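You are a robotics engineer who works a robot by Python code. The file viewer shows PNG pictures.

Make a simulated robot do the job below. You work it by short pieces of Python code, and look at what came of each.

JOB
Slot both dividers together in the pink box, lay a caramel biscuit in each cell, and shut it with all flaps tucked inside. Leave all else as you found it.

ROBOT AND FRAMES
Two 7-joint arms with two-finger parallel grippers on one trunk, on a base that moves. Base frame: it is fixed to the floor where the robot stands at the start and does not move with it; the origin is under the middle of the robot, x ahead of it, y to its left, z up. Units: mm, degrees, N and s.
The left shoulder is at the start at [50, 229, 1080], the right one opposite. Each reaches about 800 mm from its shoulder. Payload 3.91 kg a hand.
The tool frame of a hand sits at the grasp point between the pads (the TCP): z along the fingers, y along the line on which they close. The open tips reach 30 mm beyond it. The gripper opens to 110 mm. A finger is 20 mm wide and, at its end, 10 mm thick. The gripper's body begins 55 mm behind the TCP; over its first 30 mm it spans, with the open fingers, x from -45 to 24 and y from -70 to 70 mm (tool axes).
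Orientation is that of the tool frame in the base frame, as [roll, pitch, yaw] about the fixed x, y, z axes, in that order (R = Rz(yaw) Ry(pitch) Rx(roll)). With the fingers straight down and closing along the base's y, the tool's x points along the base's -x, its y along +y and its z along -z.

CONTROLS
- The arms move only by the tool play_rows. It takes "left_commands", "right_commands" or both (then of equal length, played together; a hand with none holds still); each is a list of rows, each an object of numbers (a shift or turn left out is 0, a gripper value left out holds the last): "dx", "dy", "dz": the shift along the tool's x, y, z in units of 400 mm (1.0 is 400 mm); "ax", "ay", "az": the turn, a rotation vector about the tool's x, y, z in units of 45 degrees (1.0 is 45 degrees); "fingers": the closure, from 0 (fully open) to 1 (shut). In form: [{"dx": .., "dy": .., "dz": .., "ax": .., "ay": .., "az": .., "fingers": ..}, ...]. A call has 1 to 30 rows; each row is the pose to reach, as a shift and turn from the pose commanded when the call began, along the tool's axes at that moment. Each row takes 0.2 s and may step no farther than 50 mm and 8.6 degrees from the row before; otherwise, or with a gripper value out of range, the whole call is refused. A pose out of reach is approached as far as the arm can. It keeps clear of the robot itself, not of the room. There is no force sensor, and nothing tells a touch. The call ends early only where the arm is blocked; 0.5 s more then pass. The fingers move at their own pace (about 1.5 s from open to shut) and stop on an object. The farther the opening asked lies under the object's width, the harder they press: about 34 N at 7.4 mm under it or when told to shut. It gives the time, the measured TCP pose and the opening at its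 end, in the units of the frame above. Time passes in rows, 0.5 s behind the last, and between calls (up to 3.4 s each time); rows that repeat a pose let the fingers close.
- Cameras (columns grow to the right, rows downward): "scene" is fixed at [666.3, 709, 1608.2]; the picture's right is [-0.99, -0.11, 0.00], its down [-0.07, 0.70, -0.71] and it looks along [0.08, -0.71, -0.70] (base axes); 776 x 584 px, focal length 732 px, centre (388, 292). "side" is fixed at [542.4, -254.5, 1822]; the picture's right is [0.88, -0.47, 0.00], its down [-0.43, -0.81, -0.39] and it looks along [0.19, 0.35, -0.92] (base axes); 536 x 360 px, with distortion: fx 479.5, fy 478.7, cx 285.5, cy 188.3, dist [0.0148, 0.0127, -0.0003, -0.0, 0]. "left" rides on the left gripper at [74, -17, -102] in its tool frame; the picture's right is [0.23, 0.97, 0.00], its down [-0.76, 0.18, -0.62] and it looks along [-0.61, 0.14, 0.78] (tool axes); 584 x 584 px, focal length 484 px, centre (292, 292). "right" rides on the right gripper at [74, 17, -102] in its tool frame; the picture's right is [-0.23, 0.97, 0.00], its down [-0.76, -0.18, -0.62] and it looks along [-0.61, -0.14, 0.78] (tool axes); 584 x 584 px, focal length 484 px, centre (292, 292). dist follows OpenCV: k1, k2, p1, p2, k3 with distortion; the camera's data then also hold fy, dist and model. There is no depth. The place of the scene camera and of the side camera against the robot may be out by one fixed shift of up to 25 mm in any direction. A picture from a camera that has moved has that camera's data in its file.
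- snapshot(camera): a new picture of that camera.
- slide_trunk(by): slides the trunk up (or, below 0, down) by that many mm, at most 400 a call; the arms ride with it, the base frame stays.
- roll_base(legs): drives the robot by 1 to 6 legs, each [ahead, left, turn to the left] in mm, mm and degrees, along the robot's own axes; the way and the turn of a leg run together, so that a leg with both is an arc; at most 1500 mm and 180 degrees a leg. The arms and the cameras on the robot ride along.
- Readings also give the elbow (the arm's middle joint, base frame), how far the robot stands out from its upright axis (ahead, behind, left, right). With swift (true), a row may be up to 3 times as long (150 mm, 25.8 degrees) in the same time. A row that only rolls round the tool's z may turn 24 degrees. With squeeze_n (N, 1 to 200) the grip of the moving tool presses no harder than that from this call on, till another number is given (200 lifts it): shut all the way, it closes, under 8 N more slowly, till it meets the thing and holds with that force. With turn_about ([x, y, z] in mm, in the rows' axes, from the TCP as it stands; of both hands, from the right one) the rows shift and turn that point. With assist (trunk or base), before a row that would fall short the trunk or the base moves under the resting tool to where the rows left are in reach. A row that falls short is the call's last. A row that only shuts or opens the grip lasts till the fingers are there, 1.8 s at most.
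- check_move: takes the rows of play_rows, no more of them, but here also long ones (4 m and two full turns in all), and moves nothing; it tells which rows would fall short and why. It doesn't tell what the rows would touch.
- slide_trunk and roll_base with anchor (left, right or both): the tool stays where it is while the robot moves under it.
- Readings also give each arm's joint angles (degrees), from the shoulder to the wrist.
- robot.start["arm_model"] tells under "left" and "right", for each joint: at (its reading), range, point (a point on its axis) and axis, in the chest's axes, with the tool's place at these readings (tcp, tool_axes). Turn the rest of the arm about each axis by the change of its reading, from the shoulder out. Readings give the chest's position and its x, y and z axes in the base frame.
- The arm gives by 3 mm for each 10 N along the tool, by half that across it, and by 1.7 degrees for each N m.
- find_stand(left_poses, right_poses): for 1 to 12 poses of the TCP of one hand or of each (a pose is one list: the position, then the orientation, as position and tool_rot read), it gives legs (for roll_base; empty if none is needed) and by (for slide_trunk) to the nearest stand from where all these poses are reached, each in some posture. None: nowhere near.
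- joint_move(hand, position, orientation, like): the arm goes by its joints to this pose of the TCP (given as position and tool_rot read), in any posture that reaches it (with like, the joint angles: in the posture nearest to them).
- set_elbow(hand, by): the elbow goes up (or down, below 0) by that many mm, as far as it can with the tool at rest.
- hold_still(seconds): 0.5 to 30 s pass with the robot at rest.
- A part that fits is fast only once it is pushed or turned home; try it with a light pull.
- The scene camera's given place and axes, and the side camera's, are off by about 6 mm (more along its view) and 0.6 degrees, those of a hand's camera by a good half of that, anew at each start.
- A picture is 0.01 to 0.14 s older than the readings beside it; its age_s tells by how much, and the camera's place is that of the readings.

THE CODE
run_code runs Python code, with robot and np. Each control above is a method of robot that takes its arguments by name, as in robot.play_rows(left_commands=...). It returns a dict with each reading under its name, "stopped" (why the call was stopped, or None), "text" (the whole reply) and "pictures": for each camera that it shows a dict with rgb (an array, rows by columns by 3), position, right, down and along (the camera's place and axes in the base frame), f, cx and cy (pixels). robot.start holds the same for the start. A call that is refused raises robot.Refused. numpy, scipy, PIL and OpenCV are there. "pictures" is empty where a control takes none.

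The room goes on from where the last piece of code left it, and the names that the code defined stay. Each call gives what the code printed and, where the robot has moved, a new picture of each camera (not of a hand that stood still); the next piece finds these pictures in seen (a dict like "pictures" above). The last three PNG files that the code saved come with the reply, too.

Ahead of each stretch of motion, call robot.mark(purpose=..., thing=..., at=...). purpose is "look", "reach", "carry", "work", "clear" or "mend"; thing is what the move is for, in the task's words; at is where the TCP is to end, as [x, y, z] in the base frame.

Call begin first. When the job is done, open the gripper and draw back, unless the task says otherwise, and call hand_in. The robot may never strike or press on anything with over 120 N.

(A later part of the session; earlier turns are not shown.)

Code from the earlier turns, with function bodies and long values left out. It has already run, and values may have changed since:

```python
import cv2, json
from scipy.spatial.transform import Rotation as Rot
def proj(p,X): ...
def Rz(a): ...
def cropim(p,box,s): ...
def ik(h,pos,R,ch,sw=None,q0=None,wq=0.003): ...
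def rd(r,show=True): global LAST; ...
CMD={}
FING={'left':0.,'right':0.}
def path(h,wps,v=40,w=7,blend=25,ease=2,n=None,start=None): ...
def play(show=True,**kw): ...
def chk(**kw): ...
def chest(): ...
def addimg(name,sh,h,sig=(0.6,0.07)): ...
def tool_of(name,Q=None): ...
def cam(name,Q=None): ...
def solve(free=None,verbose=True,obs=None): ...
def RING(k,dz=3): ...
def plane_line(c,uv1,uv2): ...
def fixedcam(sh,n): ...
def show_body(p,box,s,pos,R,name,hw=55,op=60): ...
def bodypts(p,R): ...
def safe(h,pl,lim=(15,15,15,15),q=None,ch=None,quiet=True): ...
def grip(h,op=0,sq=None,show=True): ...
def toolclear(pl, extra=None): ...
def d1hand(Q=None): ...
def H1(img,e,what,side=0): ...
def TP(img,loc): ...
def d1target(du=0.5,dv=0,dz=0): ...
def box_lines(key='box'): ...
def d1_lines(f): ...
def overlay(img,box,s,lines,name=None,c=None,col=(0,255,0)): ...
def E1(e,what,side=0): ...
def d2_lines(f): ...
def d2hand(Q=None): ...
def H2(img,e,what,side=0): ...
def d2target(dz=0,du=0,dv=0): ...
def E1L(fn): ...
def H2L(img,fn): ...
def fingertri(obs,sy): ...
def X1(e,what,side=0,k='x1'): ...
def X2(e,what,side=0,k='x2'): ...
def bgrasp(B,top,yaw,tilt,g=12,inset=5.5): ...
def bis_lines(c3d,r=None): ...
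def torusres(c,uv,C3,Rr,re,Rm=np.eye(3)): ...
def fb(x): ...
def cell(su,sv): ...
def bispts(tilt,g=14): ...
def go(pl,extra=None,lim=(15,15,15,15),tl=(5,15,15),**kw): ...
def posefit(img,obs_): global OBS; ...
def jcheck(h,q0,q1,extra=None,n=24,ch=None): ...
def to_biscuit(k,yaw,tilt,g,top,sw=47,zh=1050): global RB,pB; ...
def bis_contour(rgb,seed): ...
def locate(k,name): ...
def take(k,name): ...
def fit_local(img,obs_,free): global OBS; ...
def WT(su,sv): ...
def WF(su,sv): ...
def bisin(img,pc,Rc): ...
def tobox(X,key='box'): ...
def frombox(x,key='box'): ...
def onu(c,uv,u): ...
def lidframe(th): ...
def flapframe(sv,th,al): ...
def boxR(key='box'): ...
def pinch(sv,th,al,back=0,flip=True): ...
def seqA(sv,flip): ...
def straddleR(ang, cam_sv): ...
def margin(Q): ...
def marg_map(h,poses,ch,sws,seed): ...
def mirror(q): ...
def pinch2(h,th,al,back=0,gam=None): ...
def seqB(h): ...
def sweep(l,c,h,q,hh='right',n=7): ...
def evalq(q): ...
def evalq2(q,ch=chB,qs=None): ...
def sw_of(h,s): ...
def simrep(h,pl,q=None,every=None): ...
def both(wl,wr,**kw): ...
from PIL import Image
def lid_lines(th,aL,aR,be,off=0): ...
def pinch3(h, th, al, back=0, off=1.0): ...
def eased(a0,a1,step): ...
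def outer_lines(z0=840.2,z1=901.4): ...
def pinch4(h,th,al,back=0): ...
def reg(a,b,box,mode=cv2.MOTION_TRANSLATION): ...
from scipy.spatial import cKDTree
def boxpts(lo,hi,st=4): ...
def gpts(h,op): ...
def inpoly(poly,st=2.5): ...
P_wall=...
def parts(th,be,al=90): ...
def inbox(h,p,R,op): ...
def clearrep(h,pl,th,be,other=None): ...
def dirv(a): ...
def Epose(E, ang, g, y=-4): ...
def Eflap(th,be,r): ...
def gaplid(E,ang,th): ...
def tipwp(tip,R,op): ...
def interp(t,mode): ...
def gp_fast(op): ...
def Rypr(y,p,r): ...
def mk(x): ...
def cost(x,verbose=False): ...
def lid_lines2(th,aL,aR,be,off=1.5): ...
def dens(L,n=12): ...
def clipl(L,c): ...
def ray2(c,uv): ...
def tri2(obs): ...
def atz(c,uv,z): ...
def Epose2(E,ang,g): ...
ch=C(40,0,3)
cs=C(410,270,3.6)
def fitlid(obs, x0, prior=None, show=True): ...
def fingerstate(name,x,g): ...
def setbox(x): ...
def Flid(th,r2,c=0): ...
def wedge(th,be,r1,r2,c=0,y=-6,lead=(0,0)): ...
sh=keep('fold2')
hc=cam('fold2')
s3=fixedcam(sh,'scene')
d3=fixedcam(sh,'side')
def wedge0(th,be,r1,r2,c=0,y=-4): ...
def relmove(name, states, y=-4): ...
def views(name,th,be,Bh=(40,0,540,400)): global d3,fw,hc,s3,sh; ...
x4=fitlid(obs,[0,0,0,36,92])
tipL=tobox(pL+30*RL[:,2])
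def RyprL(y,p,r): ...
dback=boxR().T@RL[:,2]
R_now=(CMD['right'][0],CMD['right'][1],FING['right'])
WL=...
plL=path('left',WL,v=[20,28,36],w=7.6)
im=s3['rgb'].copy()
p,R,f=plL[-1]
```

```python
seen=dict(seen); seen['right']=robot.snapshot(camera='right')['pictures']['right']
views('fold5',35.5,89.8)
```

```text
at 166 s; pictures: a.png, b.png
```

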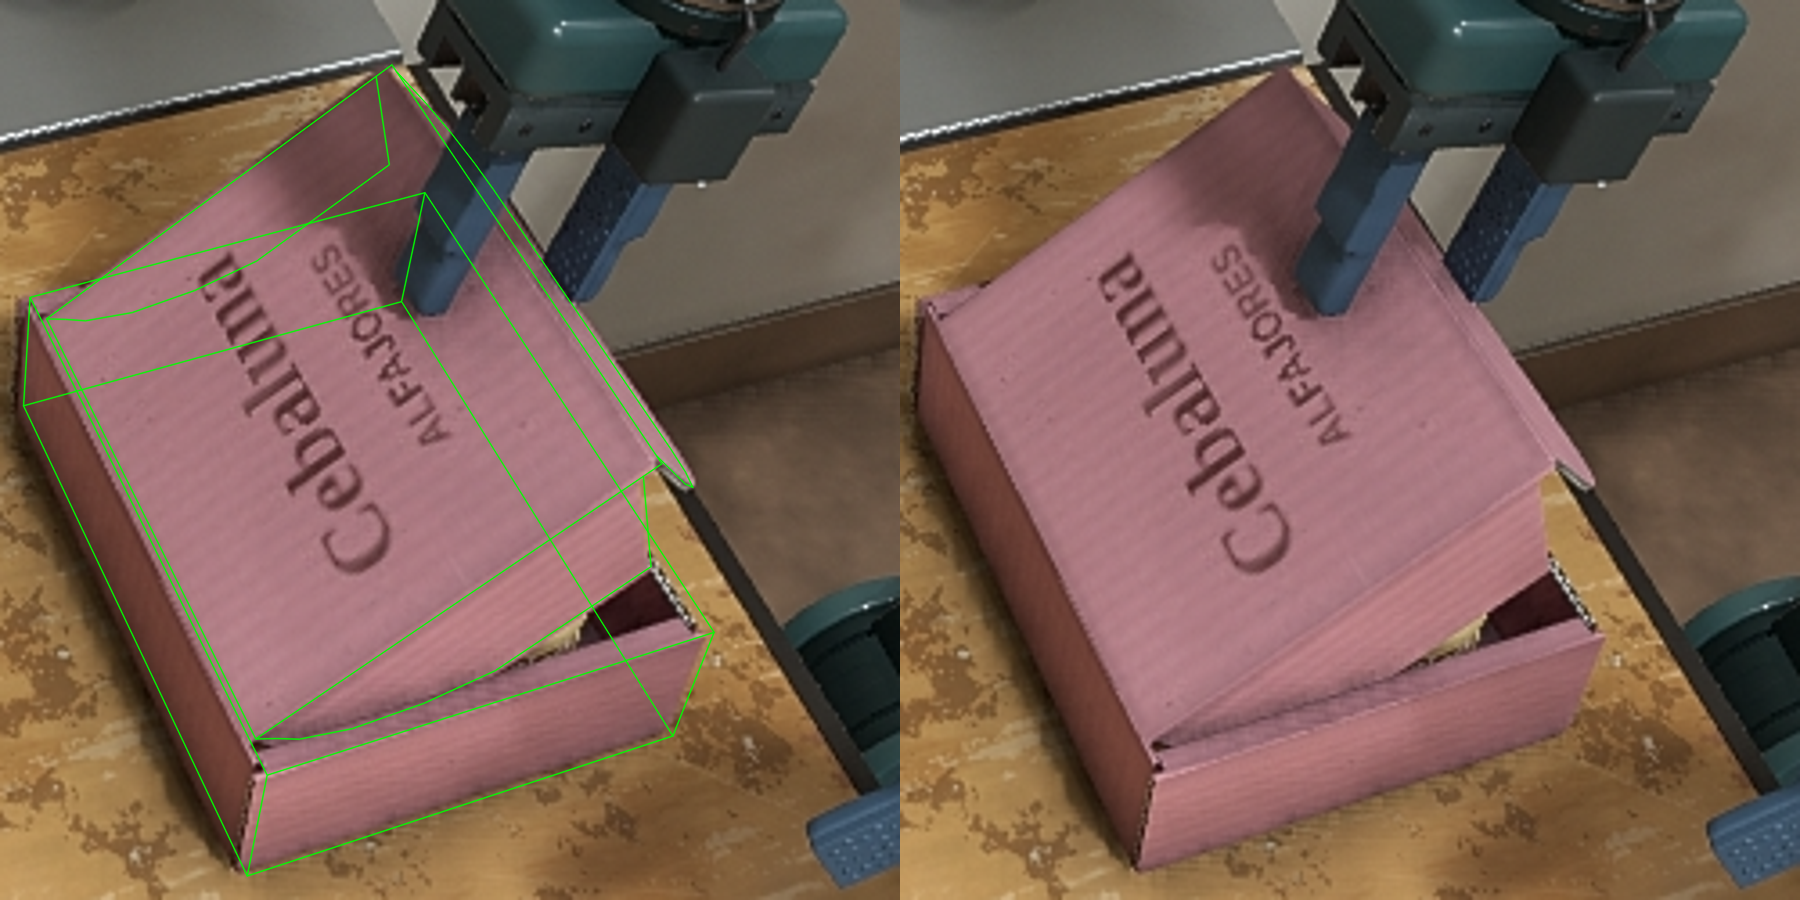

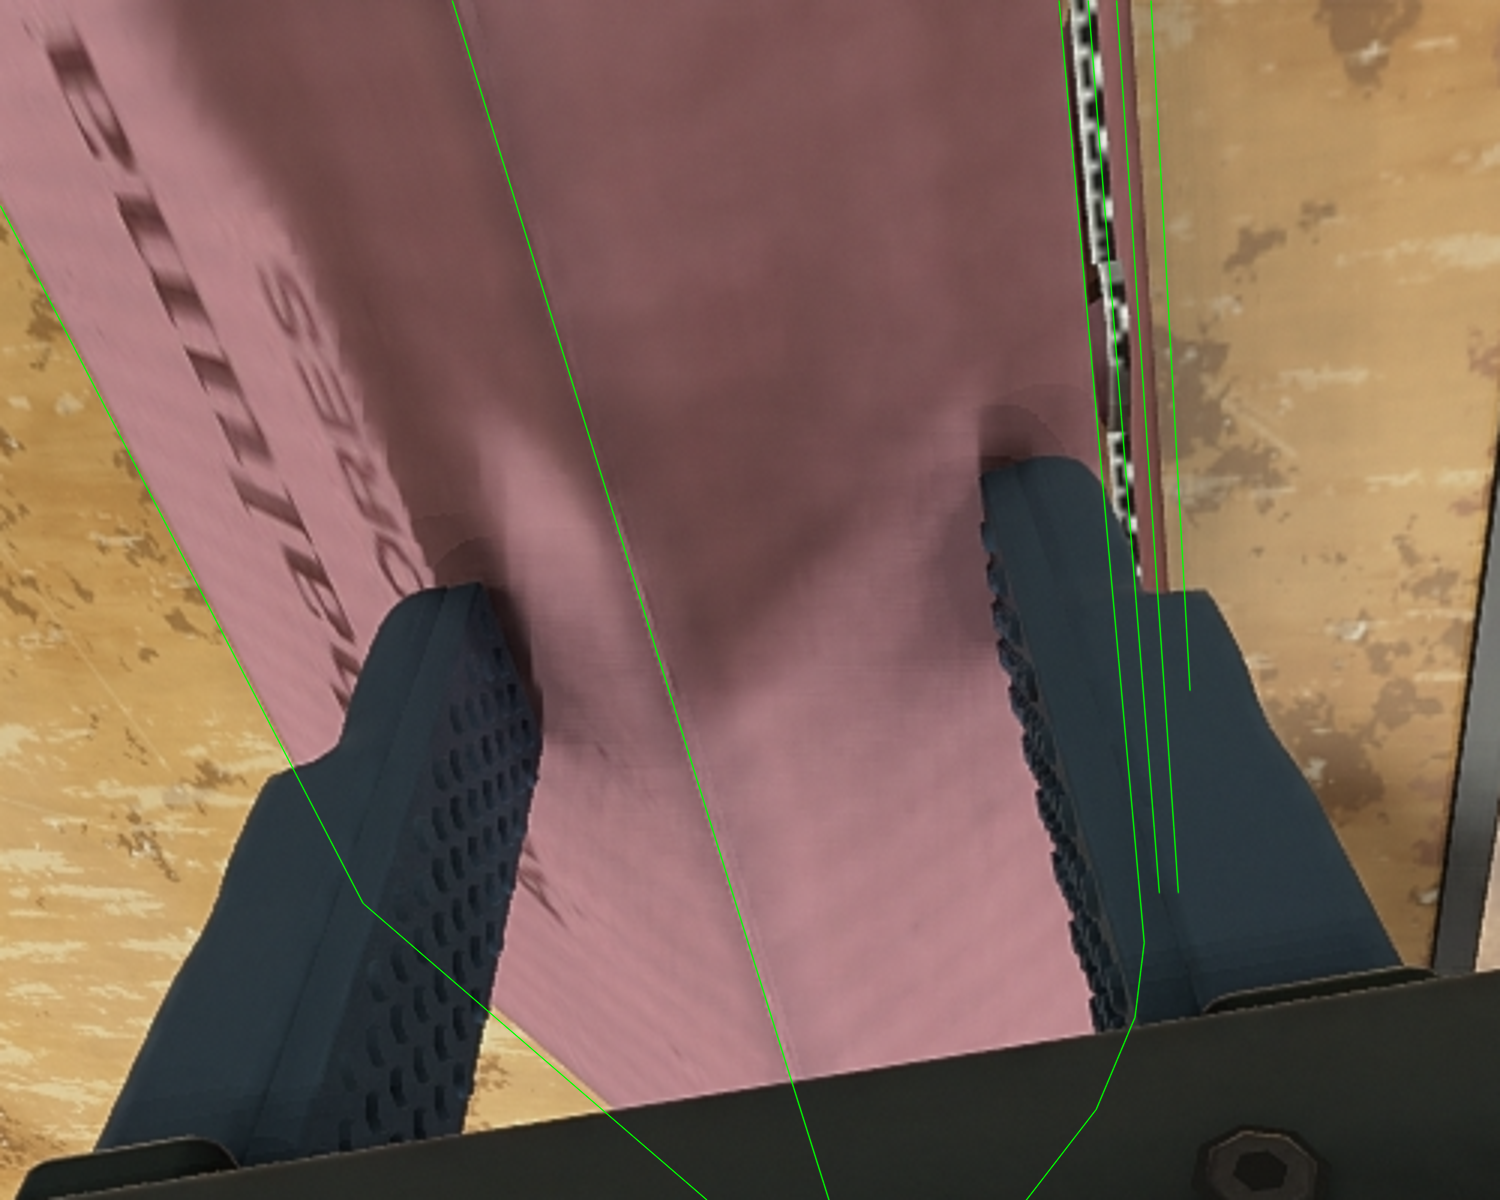

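```python
obs=[(hc,ch(*p),'crease',1) for p in((463,10),(580,400),(686,735),(793,1070))]+[(hc,ch(*p),'tip',1) for p in((1062,10),(1085,230),(1107,450))]
obs+=[(hc,ch(*p),'win',1) for p in((1071,10),(1091,240),(1108,440))]+[(hc,ch(*p),'wout',1) for p in((1098,10),(1116,240),(1131,440),(1141,570))]+[(hc,ch(*p),'fbot',.7) for p in((1131,10),(1167,580))]
obs+=[(s3,cs(*p),'crease',.7) for p in((400,84),(539,290),(654,453))]
obs+=[(s3,cs(*p),'Ltop',.7) for p in((268,771),(698,636))]+[(s3,cs(*p),'Lbot',.7) for p in((248,869),(661,741))]
x5=fitlid(obs,[0,0,0,35,88]); fingerstate('fold5',x5,47.0); setbox(x5)
def needmu(th,be,r1,r2,M=160.,Mh=130.,W=3.,mt=.5):
    o,es,en=lidframe(th); ph=180-th+be; E=Eflap(th,be,r1)-o; F=Flid(th,r2)-o; N1=M/r1
    cr=lambda r,f: r[0]*f[2]-r[2]*f[0]   # positive closes the lid
    for mu in np.arange(0,2,.01):
        F1=N1*(dirv(ph+90)-mu*dirv(ph)); d2=en+mu*es
        N2=(Mh-cr(E,F1))/cr(F,d2)
        if N2<0: continue
        Ft=F1+N2*d2
        if Ft[0]<=mt*(W-Ft[2]): return round(mu,2)
for th in(35,30,25,20):
    print(th,[(be,needmu(th,be,35,27),needmu(th,be,35,45)) for be in(88,95,100,107,115)])
```

```text
dx,dy,dyaw,th,be [ 2.  -0.  -0.1 34.9 87. ] res [ 0.  -0.2 -0.1  0.3 -0.3  0.   0.3  0.1  0.1  0.2 -0.1  0.1  0.1  0.1 -0.3 -0.2 -0.5 -0.4  0.5 -0.5 -0.3 -0.3  1.1]
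tip edge [-22.4   4.9 972.4] | above lid -0.3 behind crease 27.2 | off flap -28.6 r -2.7
tip edge [-22.4 -13.1 972.4] | above lid -0.3 behind crease 27.2 | off flap -28.6 r -2.7
tip edge [-67.9   5.  960.5] | above lid -36.0 behind crease -3.3 | off flap -0.1 r 34.6
tip edge [-67.9 -13.  960.6] | above lid -36.0 behind crease -3.4 | off flap 0.0 r 34.6
box [123.97 229.56   2.44]
35 [(88, np.float64(0.53), np.float64(0.42)), (95, np.float64(0.42), np.float64(0.31)), (100, np.float64(0.35), np.float64(0.24)), (107, np.float64(0.25), np.float64(0.14)), (115, np.float64(0.16), np.float64(0.04))]
30 [(88, np.float64(0.6), np.float64(0.49)), (95, np.float64(0.49), np.float64(0.38)), (100, np.float64(0.41), np.float64(0.3)), (107, np.float64(0.32), np.float64(0.21)), (115, np.float64(0.22), np.float64(0.12))]
25 [(88, np.float64(0.65), np.float64(0.54)), (95, np.float64(0.53), np.float64(0.43)), (100, np.float64(0.46), np.float64(0.36)), (107, np.float64(0.37), np.float64(0.27)), (115, np.float64(0.27), np.float64(0.17))]
20 [(88, np.float64(0.68), np.float64(0.58)), (95, np.float64(0.57), np.float64(0.47)), (100, np.float64(0.5), np.float64(0.4)), (107, np.float64(0.4), np.float64(0.31)), (115, np.float64(0.31), np.float64(0.22))]
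at 166 s; pictures: none, as the robot has not moved
```

```python
Rdown=np.diag([-1.,1,-1])
def backstop(lean,yaw,side,yc,dep=18,gap=0,up=0):
    Rb=Rz(yaw)@Rot.from_euler('x',-side,degrees=True).as_matrix()@Rot.from_euler('y',-lean,degrees=True).as_matrix()@Rdown
    cpt=np.array([10,-55 if yaw<=0 else -65,30-dep]); p=np.array([77+gap,yc,902.5+up])-Rb@cpt
    return frombox(p),boxR()@Rb
print((boxR().T@backstop(20,-15,10,60)[1]).round(2))
# remaining way of the right hand, for the clearance check
def gpose(th,be,r1,g,c=0.5,y=-4):
    from scipy.optimize import brentq
    r2=brentq(lambda r: wedge0(th,be,r1,r,c,y)[3]-g,5,90); return wedge0(th,be,r1,r2,c,y)+(r2,)
RP=[gpose(*s_,34.6,47) for s_ in((35,87),(35,97),(33,107),(25,107),(15,107))]
for x_ in RP: print(round(x_[2],1),round(x_[4],1))
RPts=cKDTree(np.vstack([inbox('right',x_[0],x_[1],47) for x_ in RP]+[inbox('right',*Epose(np.array([-82,0,904.]),272,47),47)]))
Dn=parts(37,87,86); LT=cKDTree(np.vstack([Dn['lid'][Dn['lid'][:,0]<68],Dn['sL'][Dn['sL'][:,0]<68],Dn['front']]))
qL=np.array(LAST['left_joint angles']); res=[]
for lean in(12,16,20,25):
  for yaw in(0,-12,-24,-36):
    for side in(0,8,16):
      for yc in(40,50,60,70,80):
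        p,R=backstop(lean,yaw,side,yc); X=inbox('left',p,R,110); Xh=X[X[:,2]>925]
        dl=LT.query(Xh)[0].min()-1.5; dr=RPts.query(X)[0].min()
        if dl>=13 and dr>=35:
            q,e,P,sw=ik('left',p,R,chest(),0,[85,25,-85,70,70,-80,30])
            res.append((yc,lean,yaw,side,round(dl),round(dr),round(e,1),round(X[:,2].min()),q.round(0))); break
for r_ in sorted(res,key=lambda r:r[0]): print(r_)
```

```text
[[-0.92  0.25  0.29]
 [ 0.19  0.95 -0.25]
 [-0.34 -0.17 -0.93]]
285.9 26.3
286.0 32.3
286.1 39.5
294.1 39.5
304.1 39.5
(40, 12, -12, 16, 14, 65, np.float64(0.0), 852, array([ 84.,   9., -92.,  48.,  96., -66.,  29.]))
(40, 12, -24, 8, 13, 62, np.float64(0.0), 868, array([ 85.,   2., -91.,  36.,  93., -72.,  13.]))
(40, 12, -24, 16, 13, 72, np.float64(0.0), 852, array([ 84.,   2., -91.,  33., 102., -70.,   7.]))
(40, 16, -24, 16, 14, 69, np.float64(0.0), 853, array([ 83.,   7., -91.,  42., 100., -64.,  13.]))
(40, 16, -36, 16, 14, 76, np.float64(0.0), 853, array([ 83.,  -3., -91.,  21., 108., -71., -12.]))
(50, 12, -12, 8, 14, 62, np.float64(0.0), 868, array([ 85.,   8., -91.,  49.,  88., -71.,  32.]))
(50, 16, -12, 16, 14, 67, np.float64(0.0), 853, array([ 83.,  14., -92.,  56.,  91., -62.,  33.]))
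(60, 12, -12, 0, 14, 55, np.float64(0.0), 885, array([ 86.,   6., -91.,  49.,  81., -76.,  34.]))
(60, 16, -12, 8, 13, 64, np.float64(0.0), 869, array([ 85.,  13., -91.,  57.,  84., -67.,  36.]))
(70, 12, 0, 16, 15, 72, np.float64(0.0), 852, array([ 84.,  18., -91.,  61.,  89., -64.,  47.]))
(70, 16, 0, 16, 14, 71, np.float64(0.0), 853, array([ 83.,  20., -92.,  66.,  83., -61.,  52.]))
(70, 16, -12, 0, 13, 58, np.float64(0.0), 885, array([ 86.,  11., -91.,  57.,  78., -73.,  38.]))
(80, 12, 0, 8, 15, 71, np.float64(0.0), 868, array([ 85.,  16., -91.,  60.,  83., -71.,  49.]))
(80, 16, 0, 8, 14, 70, np.float64(0.0), 869, array([ 85.,  18., -92.,  65.,  79., -69.,  53.]))
(80, 20, 0, 8, 13, 68, np.float64(0.0), 869, array([ 84.,  20., -92.,  70.,  74., -67.,  58.]))
at 166 s; pictures: none, as the robot has not moved
```

```python
BS=(13,-14,8); YC=52
DL=boxR()@np.array([0.6,-0.5,0.])
p1,R1=backstop(24,-14,10,135,gap=10,up=42); p2,R2=backstop(*BS,66,gap=11,up=8); p3,R3=backstop(*BS,YC,gap=0.8)
plS=path('left',[(p1-DL,R1,110),(p2-DL,R2,110),(p3-DL,R3,110)],v=[36,28,9],w=7.6)
P_rear=boxpts([74,-99,840],[77,99,903],3); P_wall0=P_wall.copy(); P_wall=np.vstack([P_wall0,P_rear])
clearrep('left',plS,35,87,R_now); simrep('left',plS); chk(left=plS)
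im=s3['rgb'].copy(); p,R,f=plS[-1]
for u_,v_ in proj(s3,gpts('left',110)@R.T+p): cv2.circle(im,(int(u_),int(v_)),1,(0,255,0),-1)
Image.fromarray(im).save('a.png')
```

```text
0 [ -8. 258. 977.] op 110 lid 103.9 sL 104.2 sR 278.4 front 107.1 wall 115.2 other 154.7 table  118
1 [ 12. 246. 968.] op 110 lid  93.1 sL  93.1 sR 267.1 front  97.9 wall 102.0 other 145.1 table  113
2 [ 37. 231. 956.] op 110 lid  79.8 sL  79.8 sR 252.8 front  91.2 wall  85.0 other 134.3 table  106
3 [ 63. 215. 945.] op 110 lid  66.5 sL  66.5 sR 238.0 front  86.9 wall  68.3 other 130.4 table   97
4 [ 88. 199. 934.] op 110 lid  53.5 sL  53.5 sR 223.9 front  88.9 wall  52.2 other 128.9 table   83
5 [108. 181. 923.] op 110 lid  40.6 sL  40.6 sR 207.6 front  97.7 wall  34.1 other 127.4 table   69
6 [114. 160. 911.] op 110 lid  22.9 sL  22.9 sR 185.6 front  88.6 wall  19.9 other 119.4 table   57
7 [114. 135. 899.] op 110 lid  12.4 sL  14.4 sR 160.2 front  66.0 wall  12.3 other 100.5 table   46
8 [112. 116. 889.] op 110 lid   8.4 sL  21.0 sR 141.0 front  49.8 wall   8.3 other  89.0 table   37
9 [108. 106. 883.] op 110 lid   3.5 sL  27.5 sR 130.6 front  40.1 wall   3.5 other  82.5 table   32
10 [104. 102. 881.] op 110 lid   0.1 sL  23.5 sR 125.3 front  34.1 wall   1.1 other  77.4 table   29
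11 [103. 100. 880.] op 110 lid  -0.5 sL  21.4 sR 123.6 front  32.1 wall   1.0 other  75.4 table   28
left err 0.0 margin [ 73.  31.  41.  14.  68.  48. 100.] q end [ 88.   8. -99.  49.  96. -66.  30.] sw 8 elb [ -58.  552. 1134.] clear [535.  15. 300. 820.]
every row is in reach
at 166 s; pictures: scene, side, a.png
```

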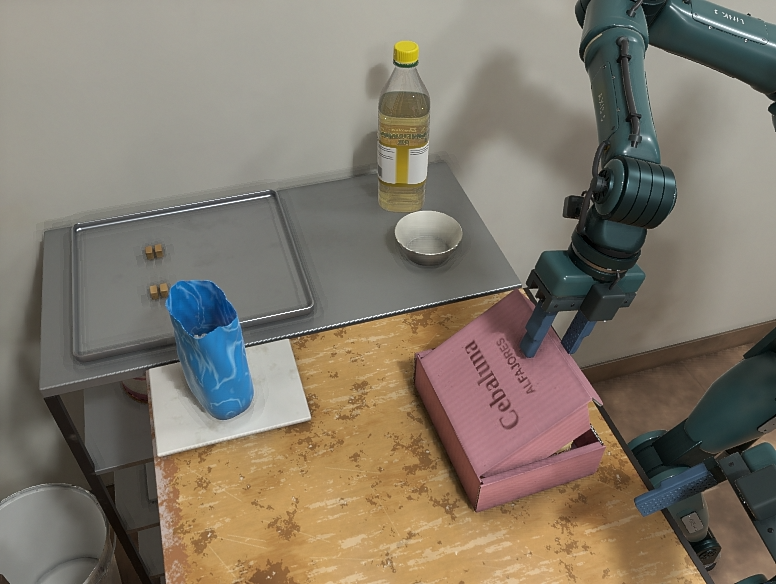

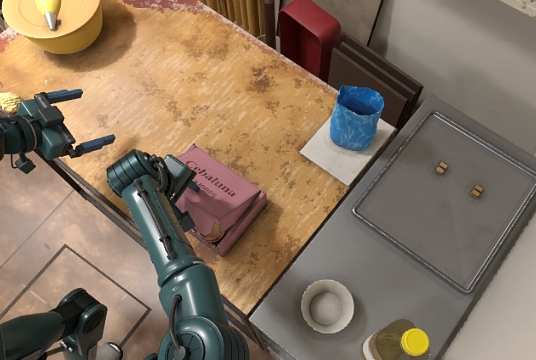

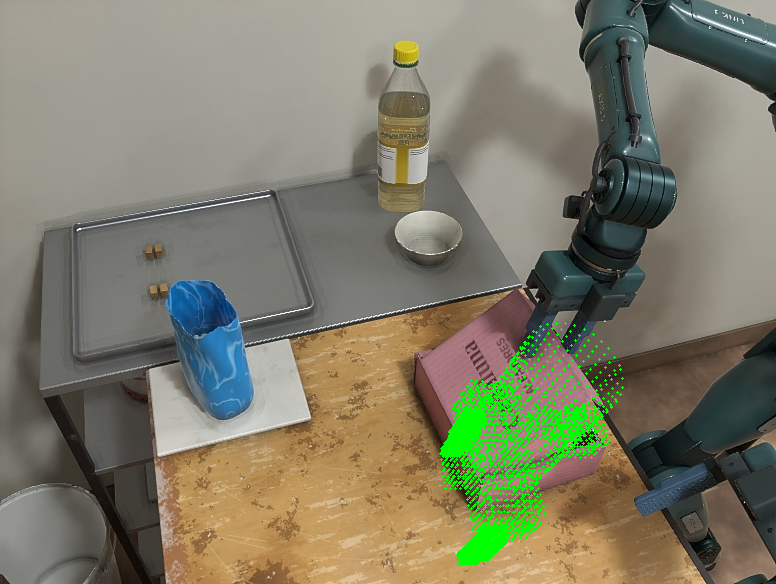

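```python
p1,R1=backstop(24,-14,10,135,gap=16,up=42); p2,R2=backstop(*BS,66,gap=15,up=8); p3,R3=backstop(*BS,YC,gap=2.2)
plS=path('left',[(p1-DL,R1,110),(p2-DL,R2,110),(p3-DL,R3,110)],v=[36,28,9],w=7.6)
clearrep('left',plS[5:],35,87,R_now)
robot.mark(purpose='reach',thing='rear wall of the pink box, to steady it',at=[float(x) for x in plS[-1][0]])
r=play(left=plS)
```

```text
0 [106. 189. 928.] op 110 lid  47.9 sL  47.9 sR 215.4 front  98.8 wall  41.4 other 130.6 table   74
1 [118. 170. 917.] op 110 lid  34.0 sL  34.0 sR 196.8 front  99.0 wall  28.3 other 127.6 table   62
2 [119. 147. 905.] op 110 lid  19.6 sL  19.6 sR 173.6 front  78.7 wall  19.5 other 111.6 table   52
3 [118. 126. 894.] op 110 lid  14.9 sL  19.5 sR 151.9 front  60.4 wall  14.9 other  97.3 table   42
4 [114. 112. 887.] op 110 lid  10.3 sL  25.3 sR 137.3 front  48.3 wall  10.2 other  88.9 table   35
5 [110. 105. 883.] op 110 lid   4.9 sL  28.8 sR 129.8 front  40.3 wall   4.8 other  83.1 table   31
6 [106. 101. 880.] op 110 lid   1.1 sL  23.5 sR 125.3 front  34.8 wall   1.5 other  78.3 table   29
7 [105. 100. 880.] op 110 lid   0.1 sL  21.8 sR 123.8 front  33.0 wall   0.2 other  76.5 table   28
t 168.9 stopped None
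left T [218.51 338.39 908.  ] rot [-171.9, 12.9, -166.8] op 109.7 q [87.5, 7.9, -98.3, 48.1, 94.5, -66.8, 29.7] elb [ -55.  551. 1131.]
right T [ 72.07 224.37 995.5 ] rot [-165.4, -0.2, -65.0] op 47.2 q [110.4, 25.0, -109.9, 100.1, 92.5, -71.5, -18.7] elb [ -93.  -48. 1242.]
base T [-418.44  299.48] -0.1 chest [-417.98  297.98 1149.9 ] out [671.0, 295.0, 320.0, 408.0]
left meas-cmd [ 0.05 -0.82 -0.65] [ 0.11 -0.    0.24]
at 169 s; pictures: scene, left, side
```

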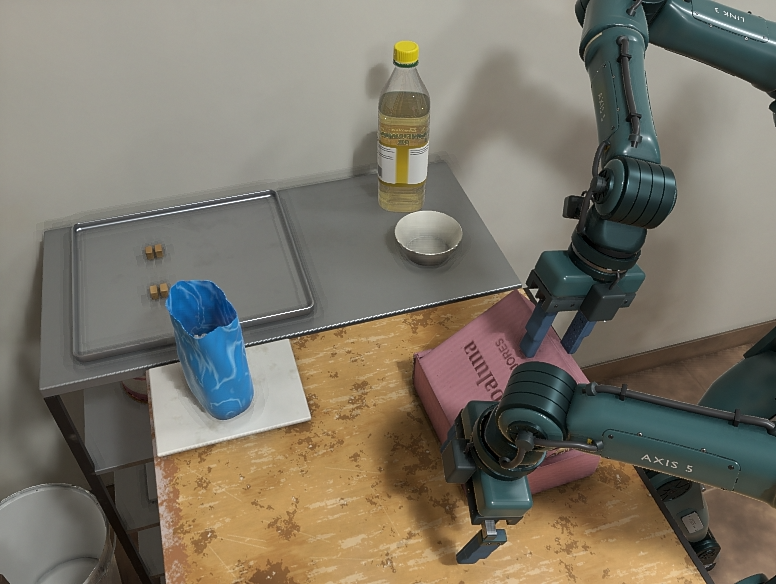

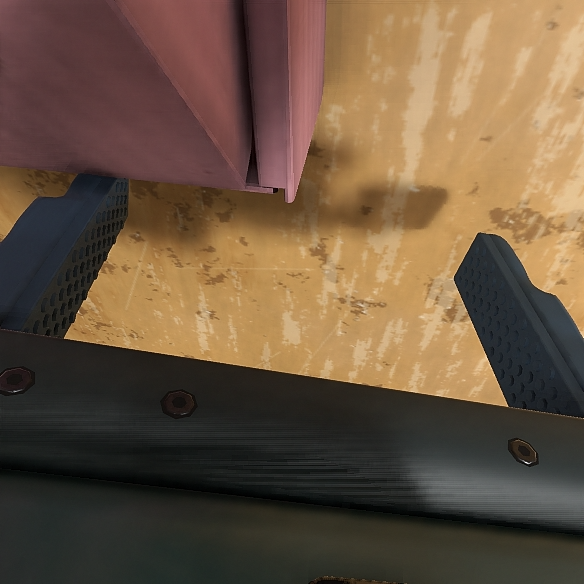

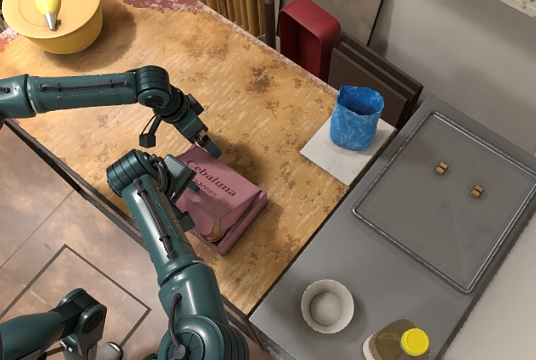

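```python
seen=dict(seen); seen['right']=robot.snapshot(camera='right')['pictures']['right']
views('fold6',34.9,87)
addimg('bs_left',sh,'left'); cl_=cam('bs_left'); t_,R_=tool_of('bs_left')
fl=[np.array([t_+R_@np.array([x,y,z]) for x,y in((10,-55),(10,-65),(-10,-65),(-10,-55),(10,-55))]) for z in(30,12,1)]
B=(0,100,330,300); Image.fromarray(np.vstack([overlay('bs_left',B,4,clipl(outer_lines(),cl_)+fl),cropim(cl_,B,4)])).save('c.png')
```

```text
at 169 s; pictures: a.png, b.png, c.png
```

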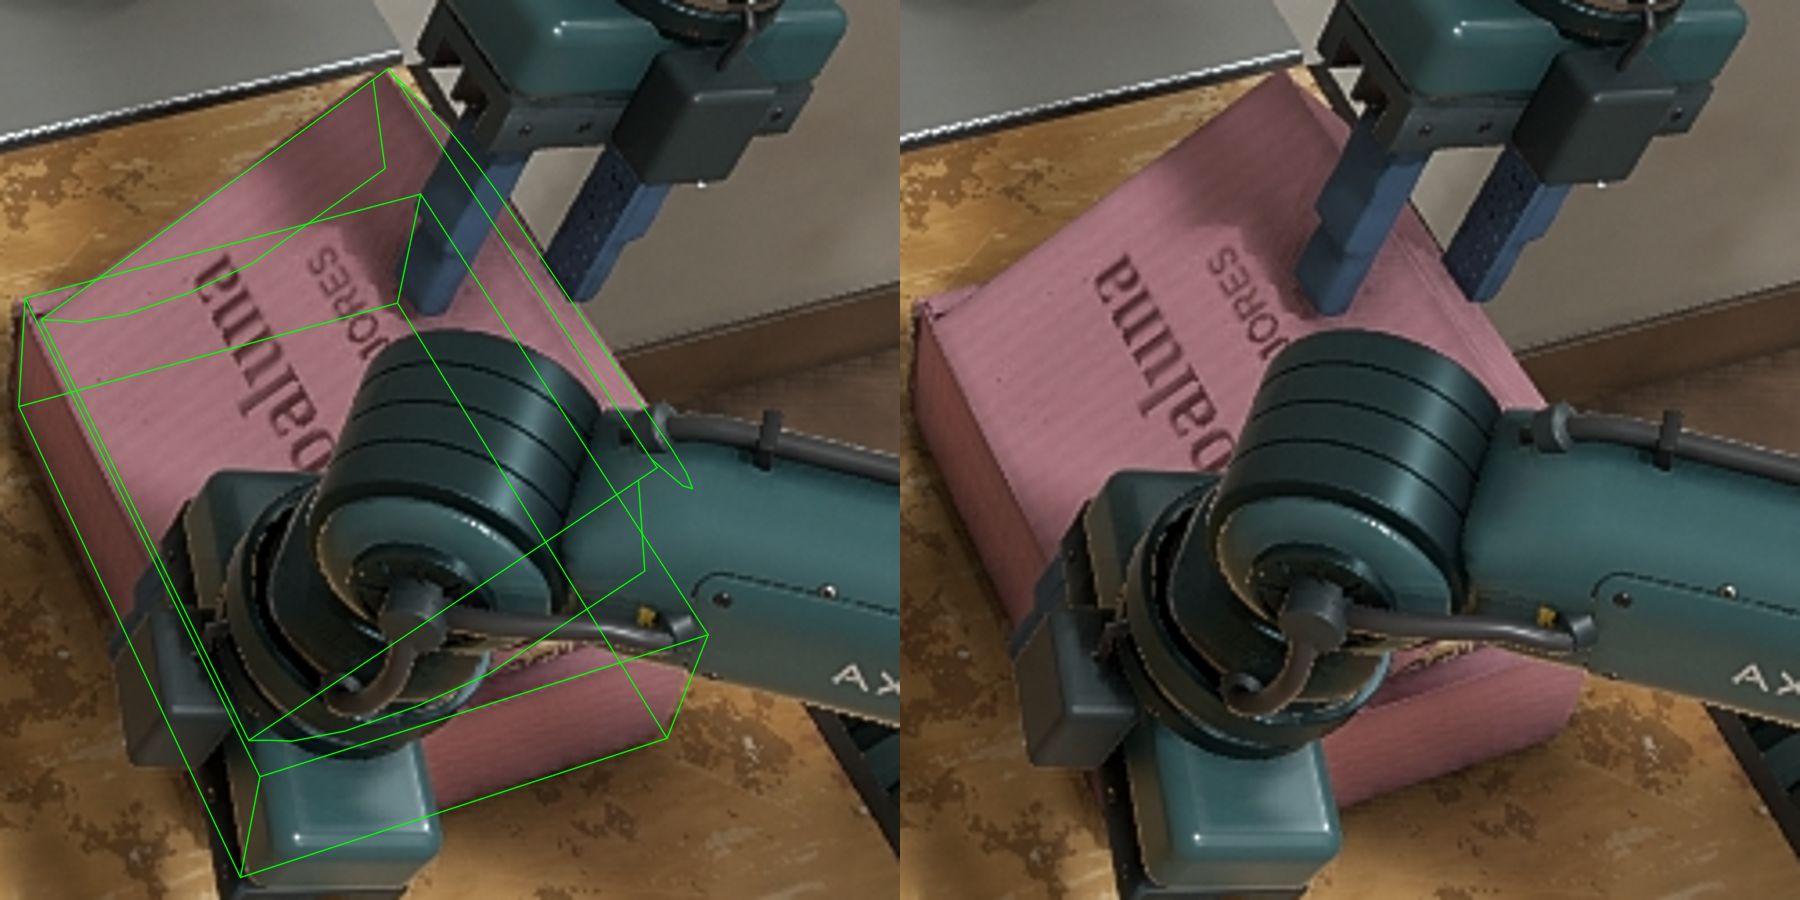

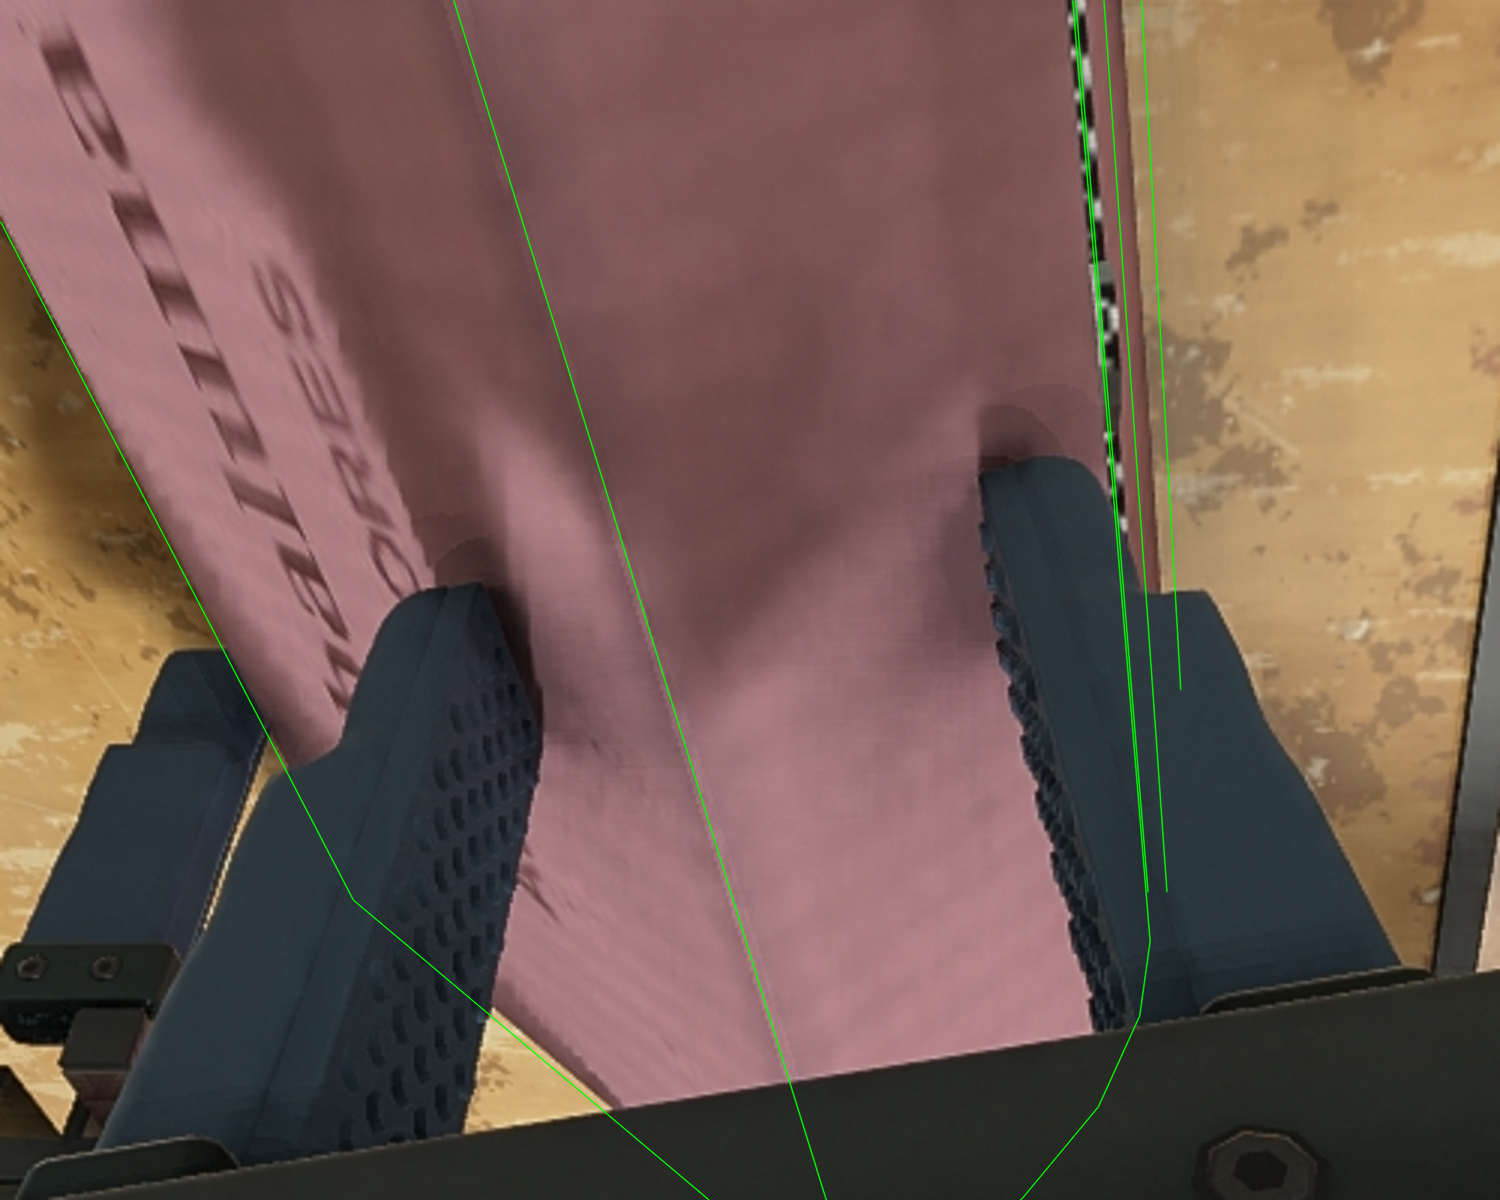

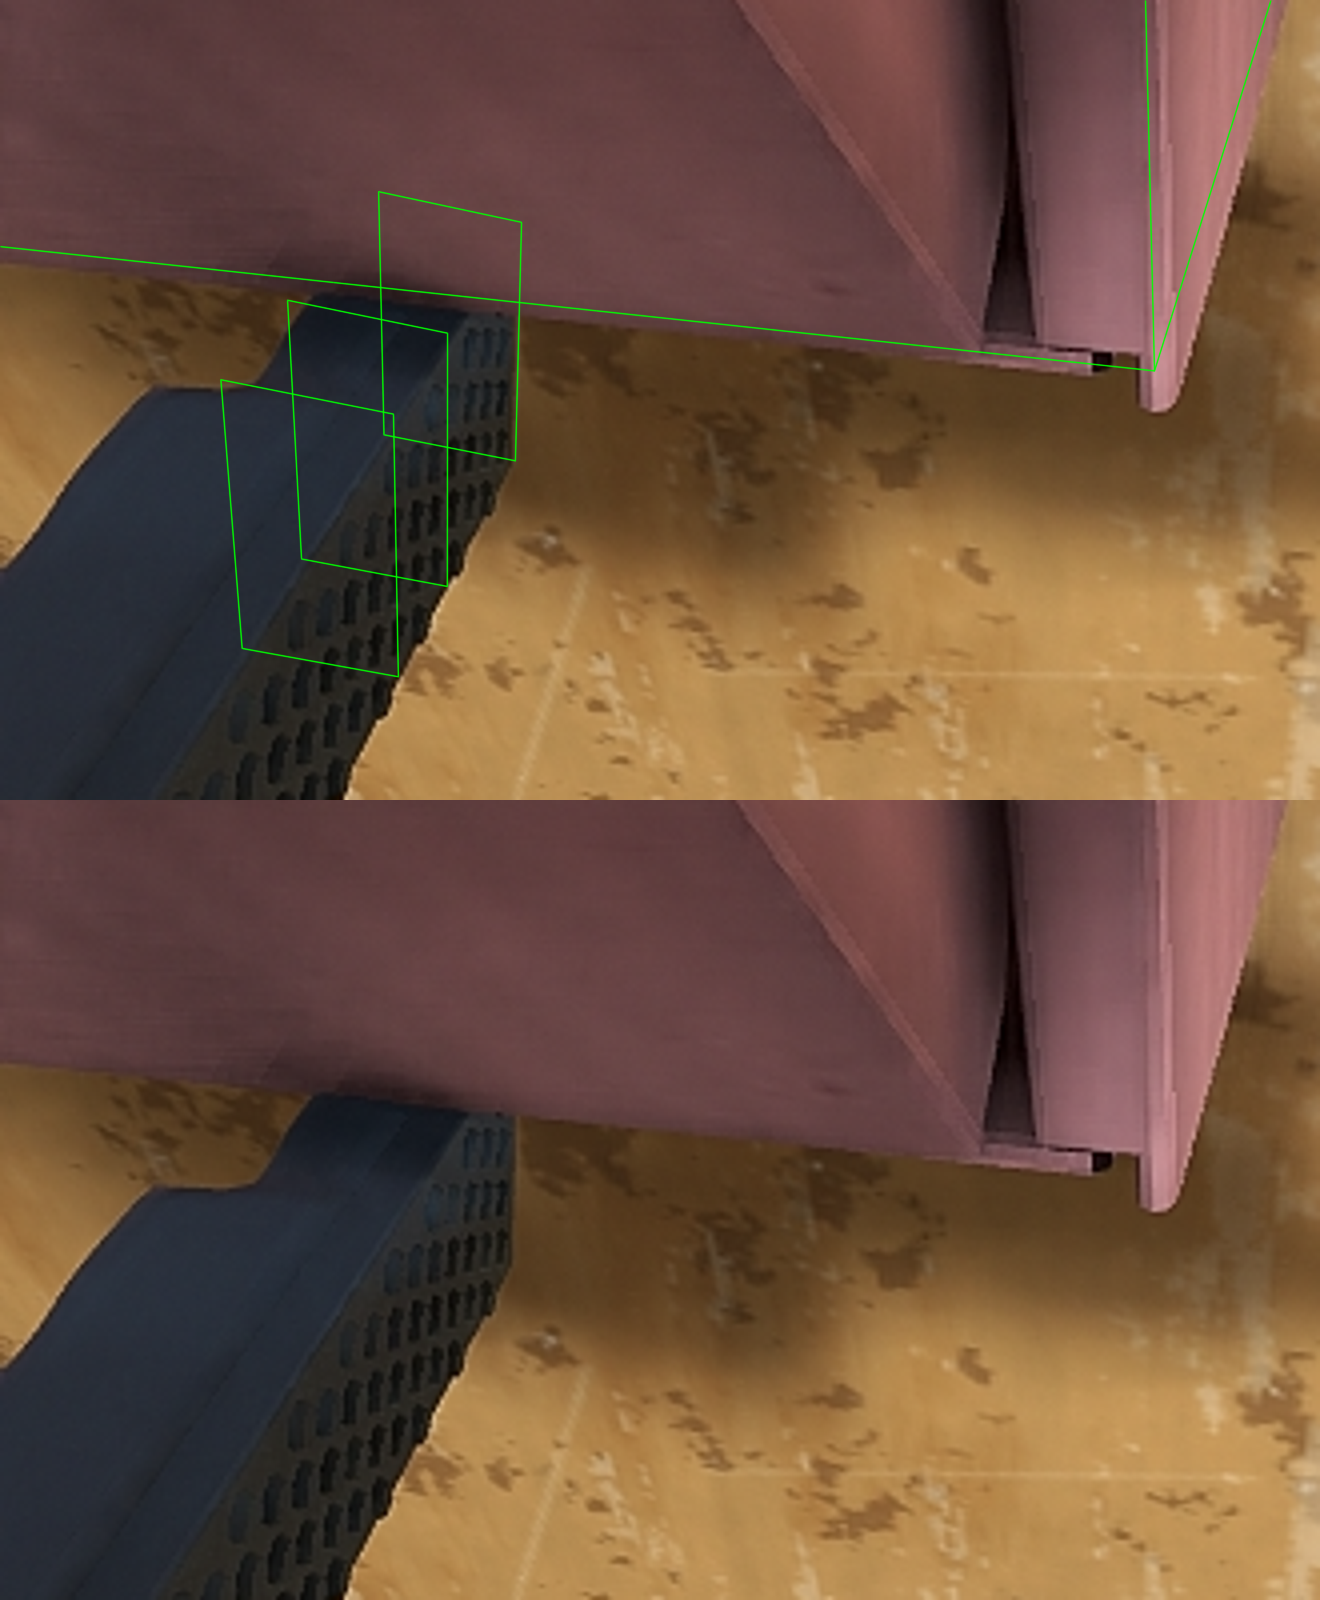

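```python
obs=[(hc,ch(*p),'crease',1) for p in((459,10),(577,400),(683,735),(791,1070))]+[(hc,ch(*p),'tip',1) for p in((1068,10),(1090,240),(1109,450))]
obs+=[(hc,ch(*p),'wout',1) for p in((1087,10),(1105,240),(1120,440))]+[(hc,ch(*p),'fbot',.7) for p in((1121,10),(1159,580))]
obs+=[(s3,cs(*p),'crease',.7) for p in((397,86),(536,290))]
obs+=[(s3,cs(*p),'Lbot',.7) for p in((450,805),(657,742))]
x6=fitlid(obs,[1,0,0,35,86]); fingerstate('fold6',x6,47.0); setbox(x6)
t_,R_=tool_of('fold6'); print('true-cmd',boxR().T@(t_-CMD['right'][0]))
def relg(name,S,g=47.0,y=-4):
    out=[]; pc,Rc=CMD['right']
    for i,(th,be,r1,c) in enumerate(S):
        p,R,a_,g_,r2=gpose(th,be,r1,g,c,y)
        if i==0:
            pa,Ra=p,R; t_,R_=tool_of(name); print('model-now minus measured',boxR().T@(pa-t_),np.degrees(Rot.from_matrix(R@R_.T).as_rotvec())@boxR())
        else: out.append((pc+(p-pa),R@Ra.T@Rc,FING['right'])); print(np.round([th,be,r1,c,a_,r2],1),(boxR().T@(p-pa)).round(1))
    return out
u=np.r_[0,eased(0,1,1/10)]
S=[(np.interp(k,[0,.2,.5,1],[x6[3],x6[3]-.3,32,25]),np.interp(k,[0,.55,1],[x6[4],106,108]),34.5,np.interp(k,[0,.15,.6,1],[-.3,2,2,.8])) for k in u]
pl=relg('fold6',S)
LS=(CMD['left'][0],CMD['left'][1],0.)
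clearrep('right',pl[::3],[s_[0] for s_ in S[1::3]],[s_[1] for s_ in S[1::3]],LS); simrep('right',pl)
```

```text
dx,dy,dyaw,th,be [ 2.   0.9  0.1 34.4 85. ] res [-0.  -0.2 -0.1  0.3 -0.2  0.   0.2  0.2  0.2  0.1 -0.3 -0.2 -0.2  0.2 -0.5  0.5]
tip edge [-23.8   4.7 972.2] | above lid -0.1 behind crease 26.2 | off flap -27.4 r -3.6
tip edge [-23.9 -13.3 972.2] | above lid -0.1 behind crease 26.1 | off flap -27.4 r -3.7
tip edge [-69.3   4.8 960.3] | above lid -35.6 behind crease -4.7 | off flap 0.2 r 34.4
tip edge [-69.4 -13.2 960.4] | above lid -35.6 behind crease -4.7 | off flap 0.2 r 34.4
box [125.88 230.49   2.49]
true-cmd [-1.21  0.42  1.02]
model-now minus measured [ 0.15  0.13 -0.24] [0.17 0.09 0.15]
[ 34.4  86.3  34.5   0.2 285.8  26.4] [-0.2 -0.  -0.3]
[ 34.2  89.1  34.5   1.4 288.3  26.5] [-0.6  0.  -1.1]
[ 34.1  92.9  34.5   2.  290.   27.8] [ 0.  -0.  -2.5]
[ 33.4  96.6  34.5   2.  290.5  30.2] [ 1.   0.  -5.2]
[ 32.7 100.4  34.5   2.  290.7  32.8] [ 2.3 -0.  -7.9]
[ 32.  104.1  34.5   2.  290.6  35.5] [  3.9  -0.  -10.4]
[ 30.6 106.2  34.5   2.  291.4  37.1] [  3.5   0.  -14. ]
[ 29.3 106.6  34.5   1.7 292.1  37.8] [  2.4  -0.  -17.2]
[ 27.9 107.1  34.5   1.4 292.8  38.5] [  1.3   0.  -20.4]
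[ 26.5 107.5  34.5   1.1 293.4  39.2] [  0.3  -0.  -23.7]
[ 25.5 107.8  34.5   0.9 294.   39.7] [ -0.4   0.  -26.2]
[ 25.  108.   34.5   0.8 294.2  39.9] [ -0.7   0.  -27.3]
0 [-45.  -5. 965.] op  47 lid  -0.0 sL  80.3 sR  71.2 front  -1.0 wall  56.1 other  76.3 table  116
1 [-42.  -5. 961.] op  47 lid   1.9 sL  80.0 sR  71.2 front  -0.7 wall  49.4 other  74.3 table  109
2 [-39.  -5. 952.] op  47 lid   1.8 sL  76.1 sR  71.2 front  -0.4 wall  40.5 other  72.3 table  100
3 [-41.  -5. 943.] op  47 lid   0.7 sL  75.0 sR  71.2 front  -0.3 wall  30.0 other  75.0 table   90
right err 0.0 margin [ 59.  48.  33.  37.  73.  44. 154.] q end [ 109.   26. -114.  107.   77.  -65.   -7.] sw 23 elb [ -95.  -50. 1237.] clear [213. 137. 381. 218.]
at 169 s; pictures: none, as the robot has not moved
```

```python
robot.mark(purpose='work',thing='front flap and lid of the pink box',at=[float(x) for x in pl[-1][0]])
r=play(right=pl)
```

```text
t 171.5 stopped None
left T [218.36 338.02 907.8 ] rot [-171.8, 12.8, -166.7] op 109.7 q [87.7, 7.9, -98.2, 48.2, 94.5, -66.9, 29.9] elb [ -56.  548. 1132.]
right T [ 71.94 223.55 969.6 ] rot [-155.9, -0.1, -64.8] op 47.6 q [110.2, 25.5, -114.5, 107.4, 78.1, -65.3, -7.4] elb [ -95.  -51. 1237.]
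base T [-418.54  299.52] -0.1 chest [-417.72  298.09 1147.4 ] out [671.0, 295.0, 320.0, 412.0]
right meas-cmd [-0.52 -0.05  2.61] [-0.09 -0.02 -0.02]
at 171 s; pictures: scene, right, side
```

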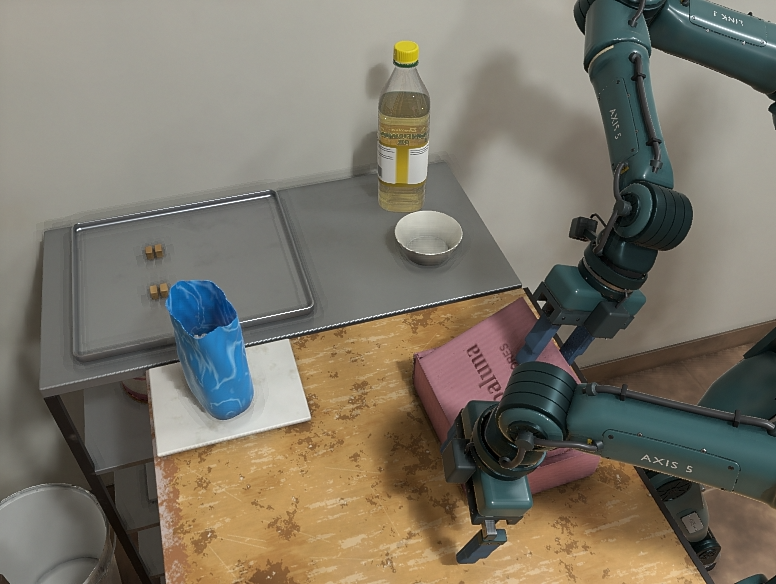

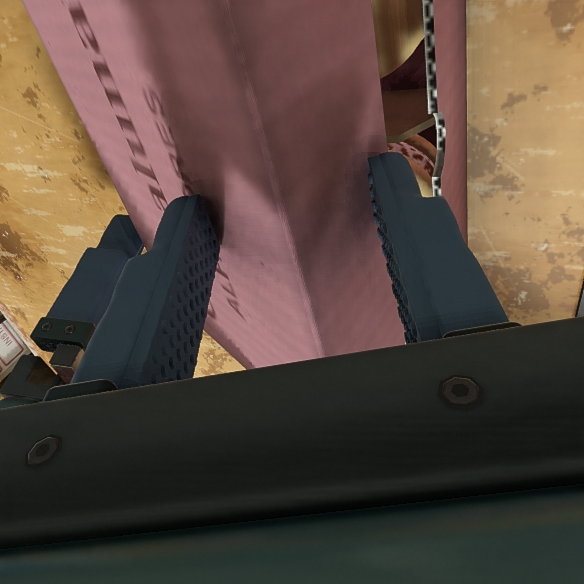

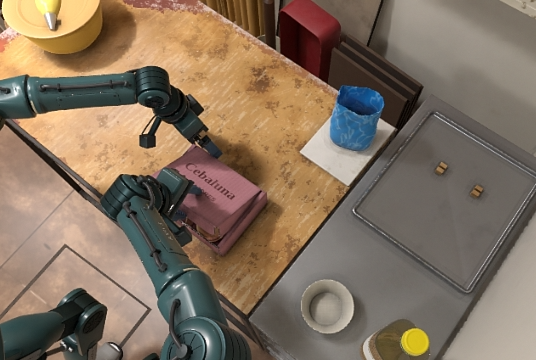

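```python
views('fold7',25.5,108)
B=(150,135,280,275); Image.fromarray(np.hstack([overlay(None,B,6,outer_lines()+lid_lines(25.5,88,88,108),c=d3),cropim(d3,B,6)])).save('c.png')
```

```text
at 171 s; pictures: a.png, b.png, c.png
```

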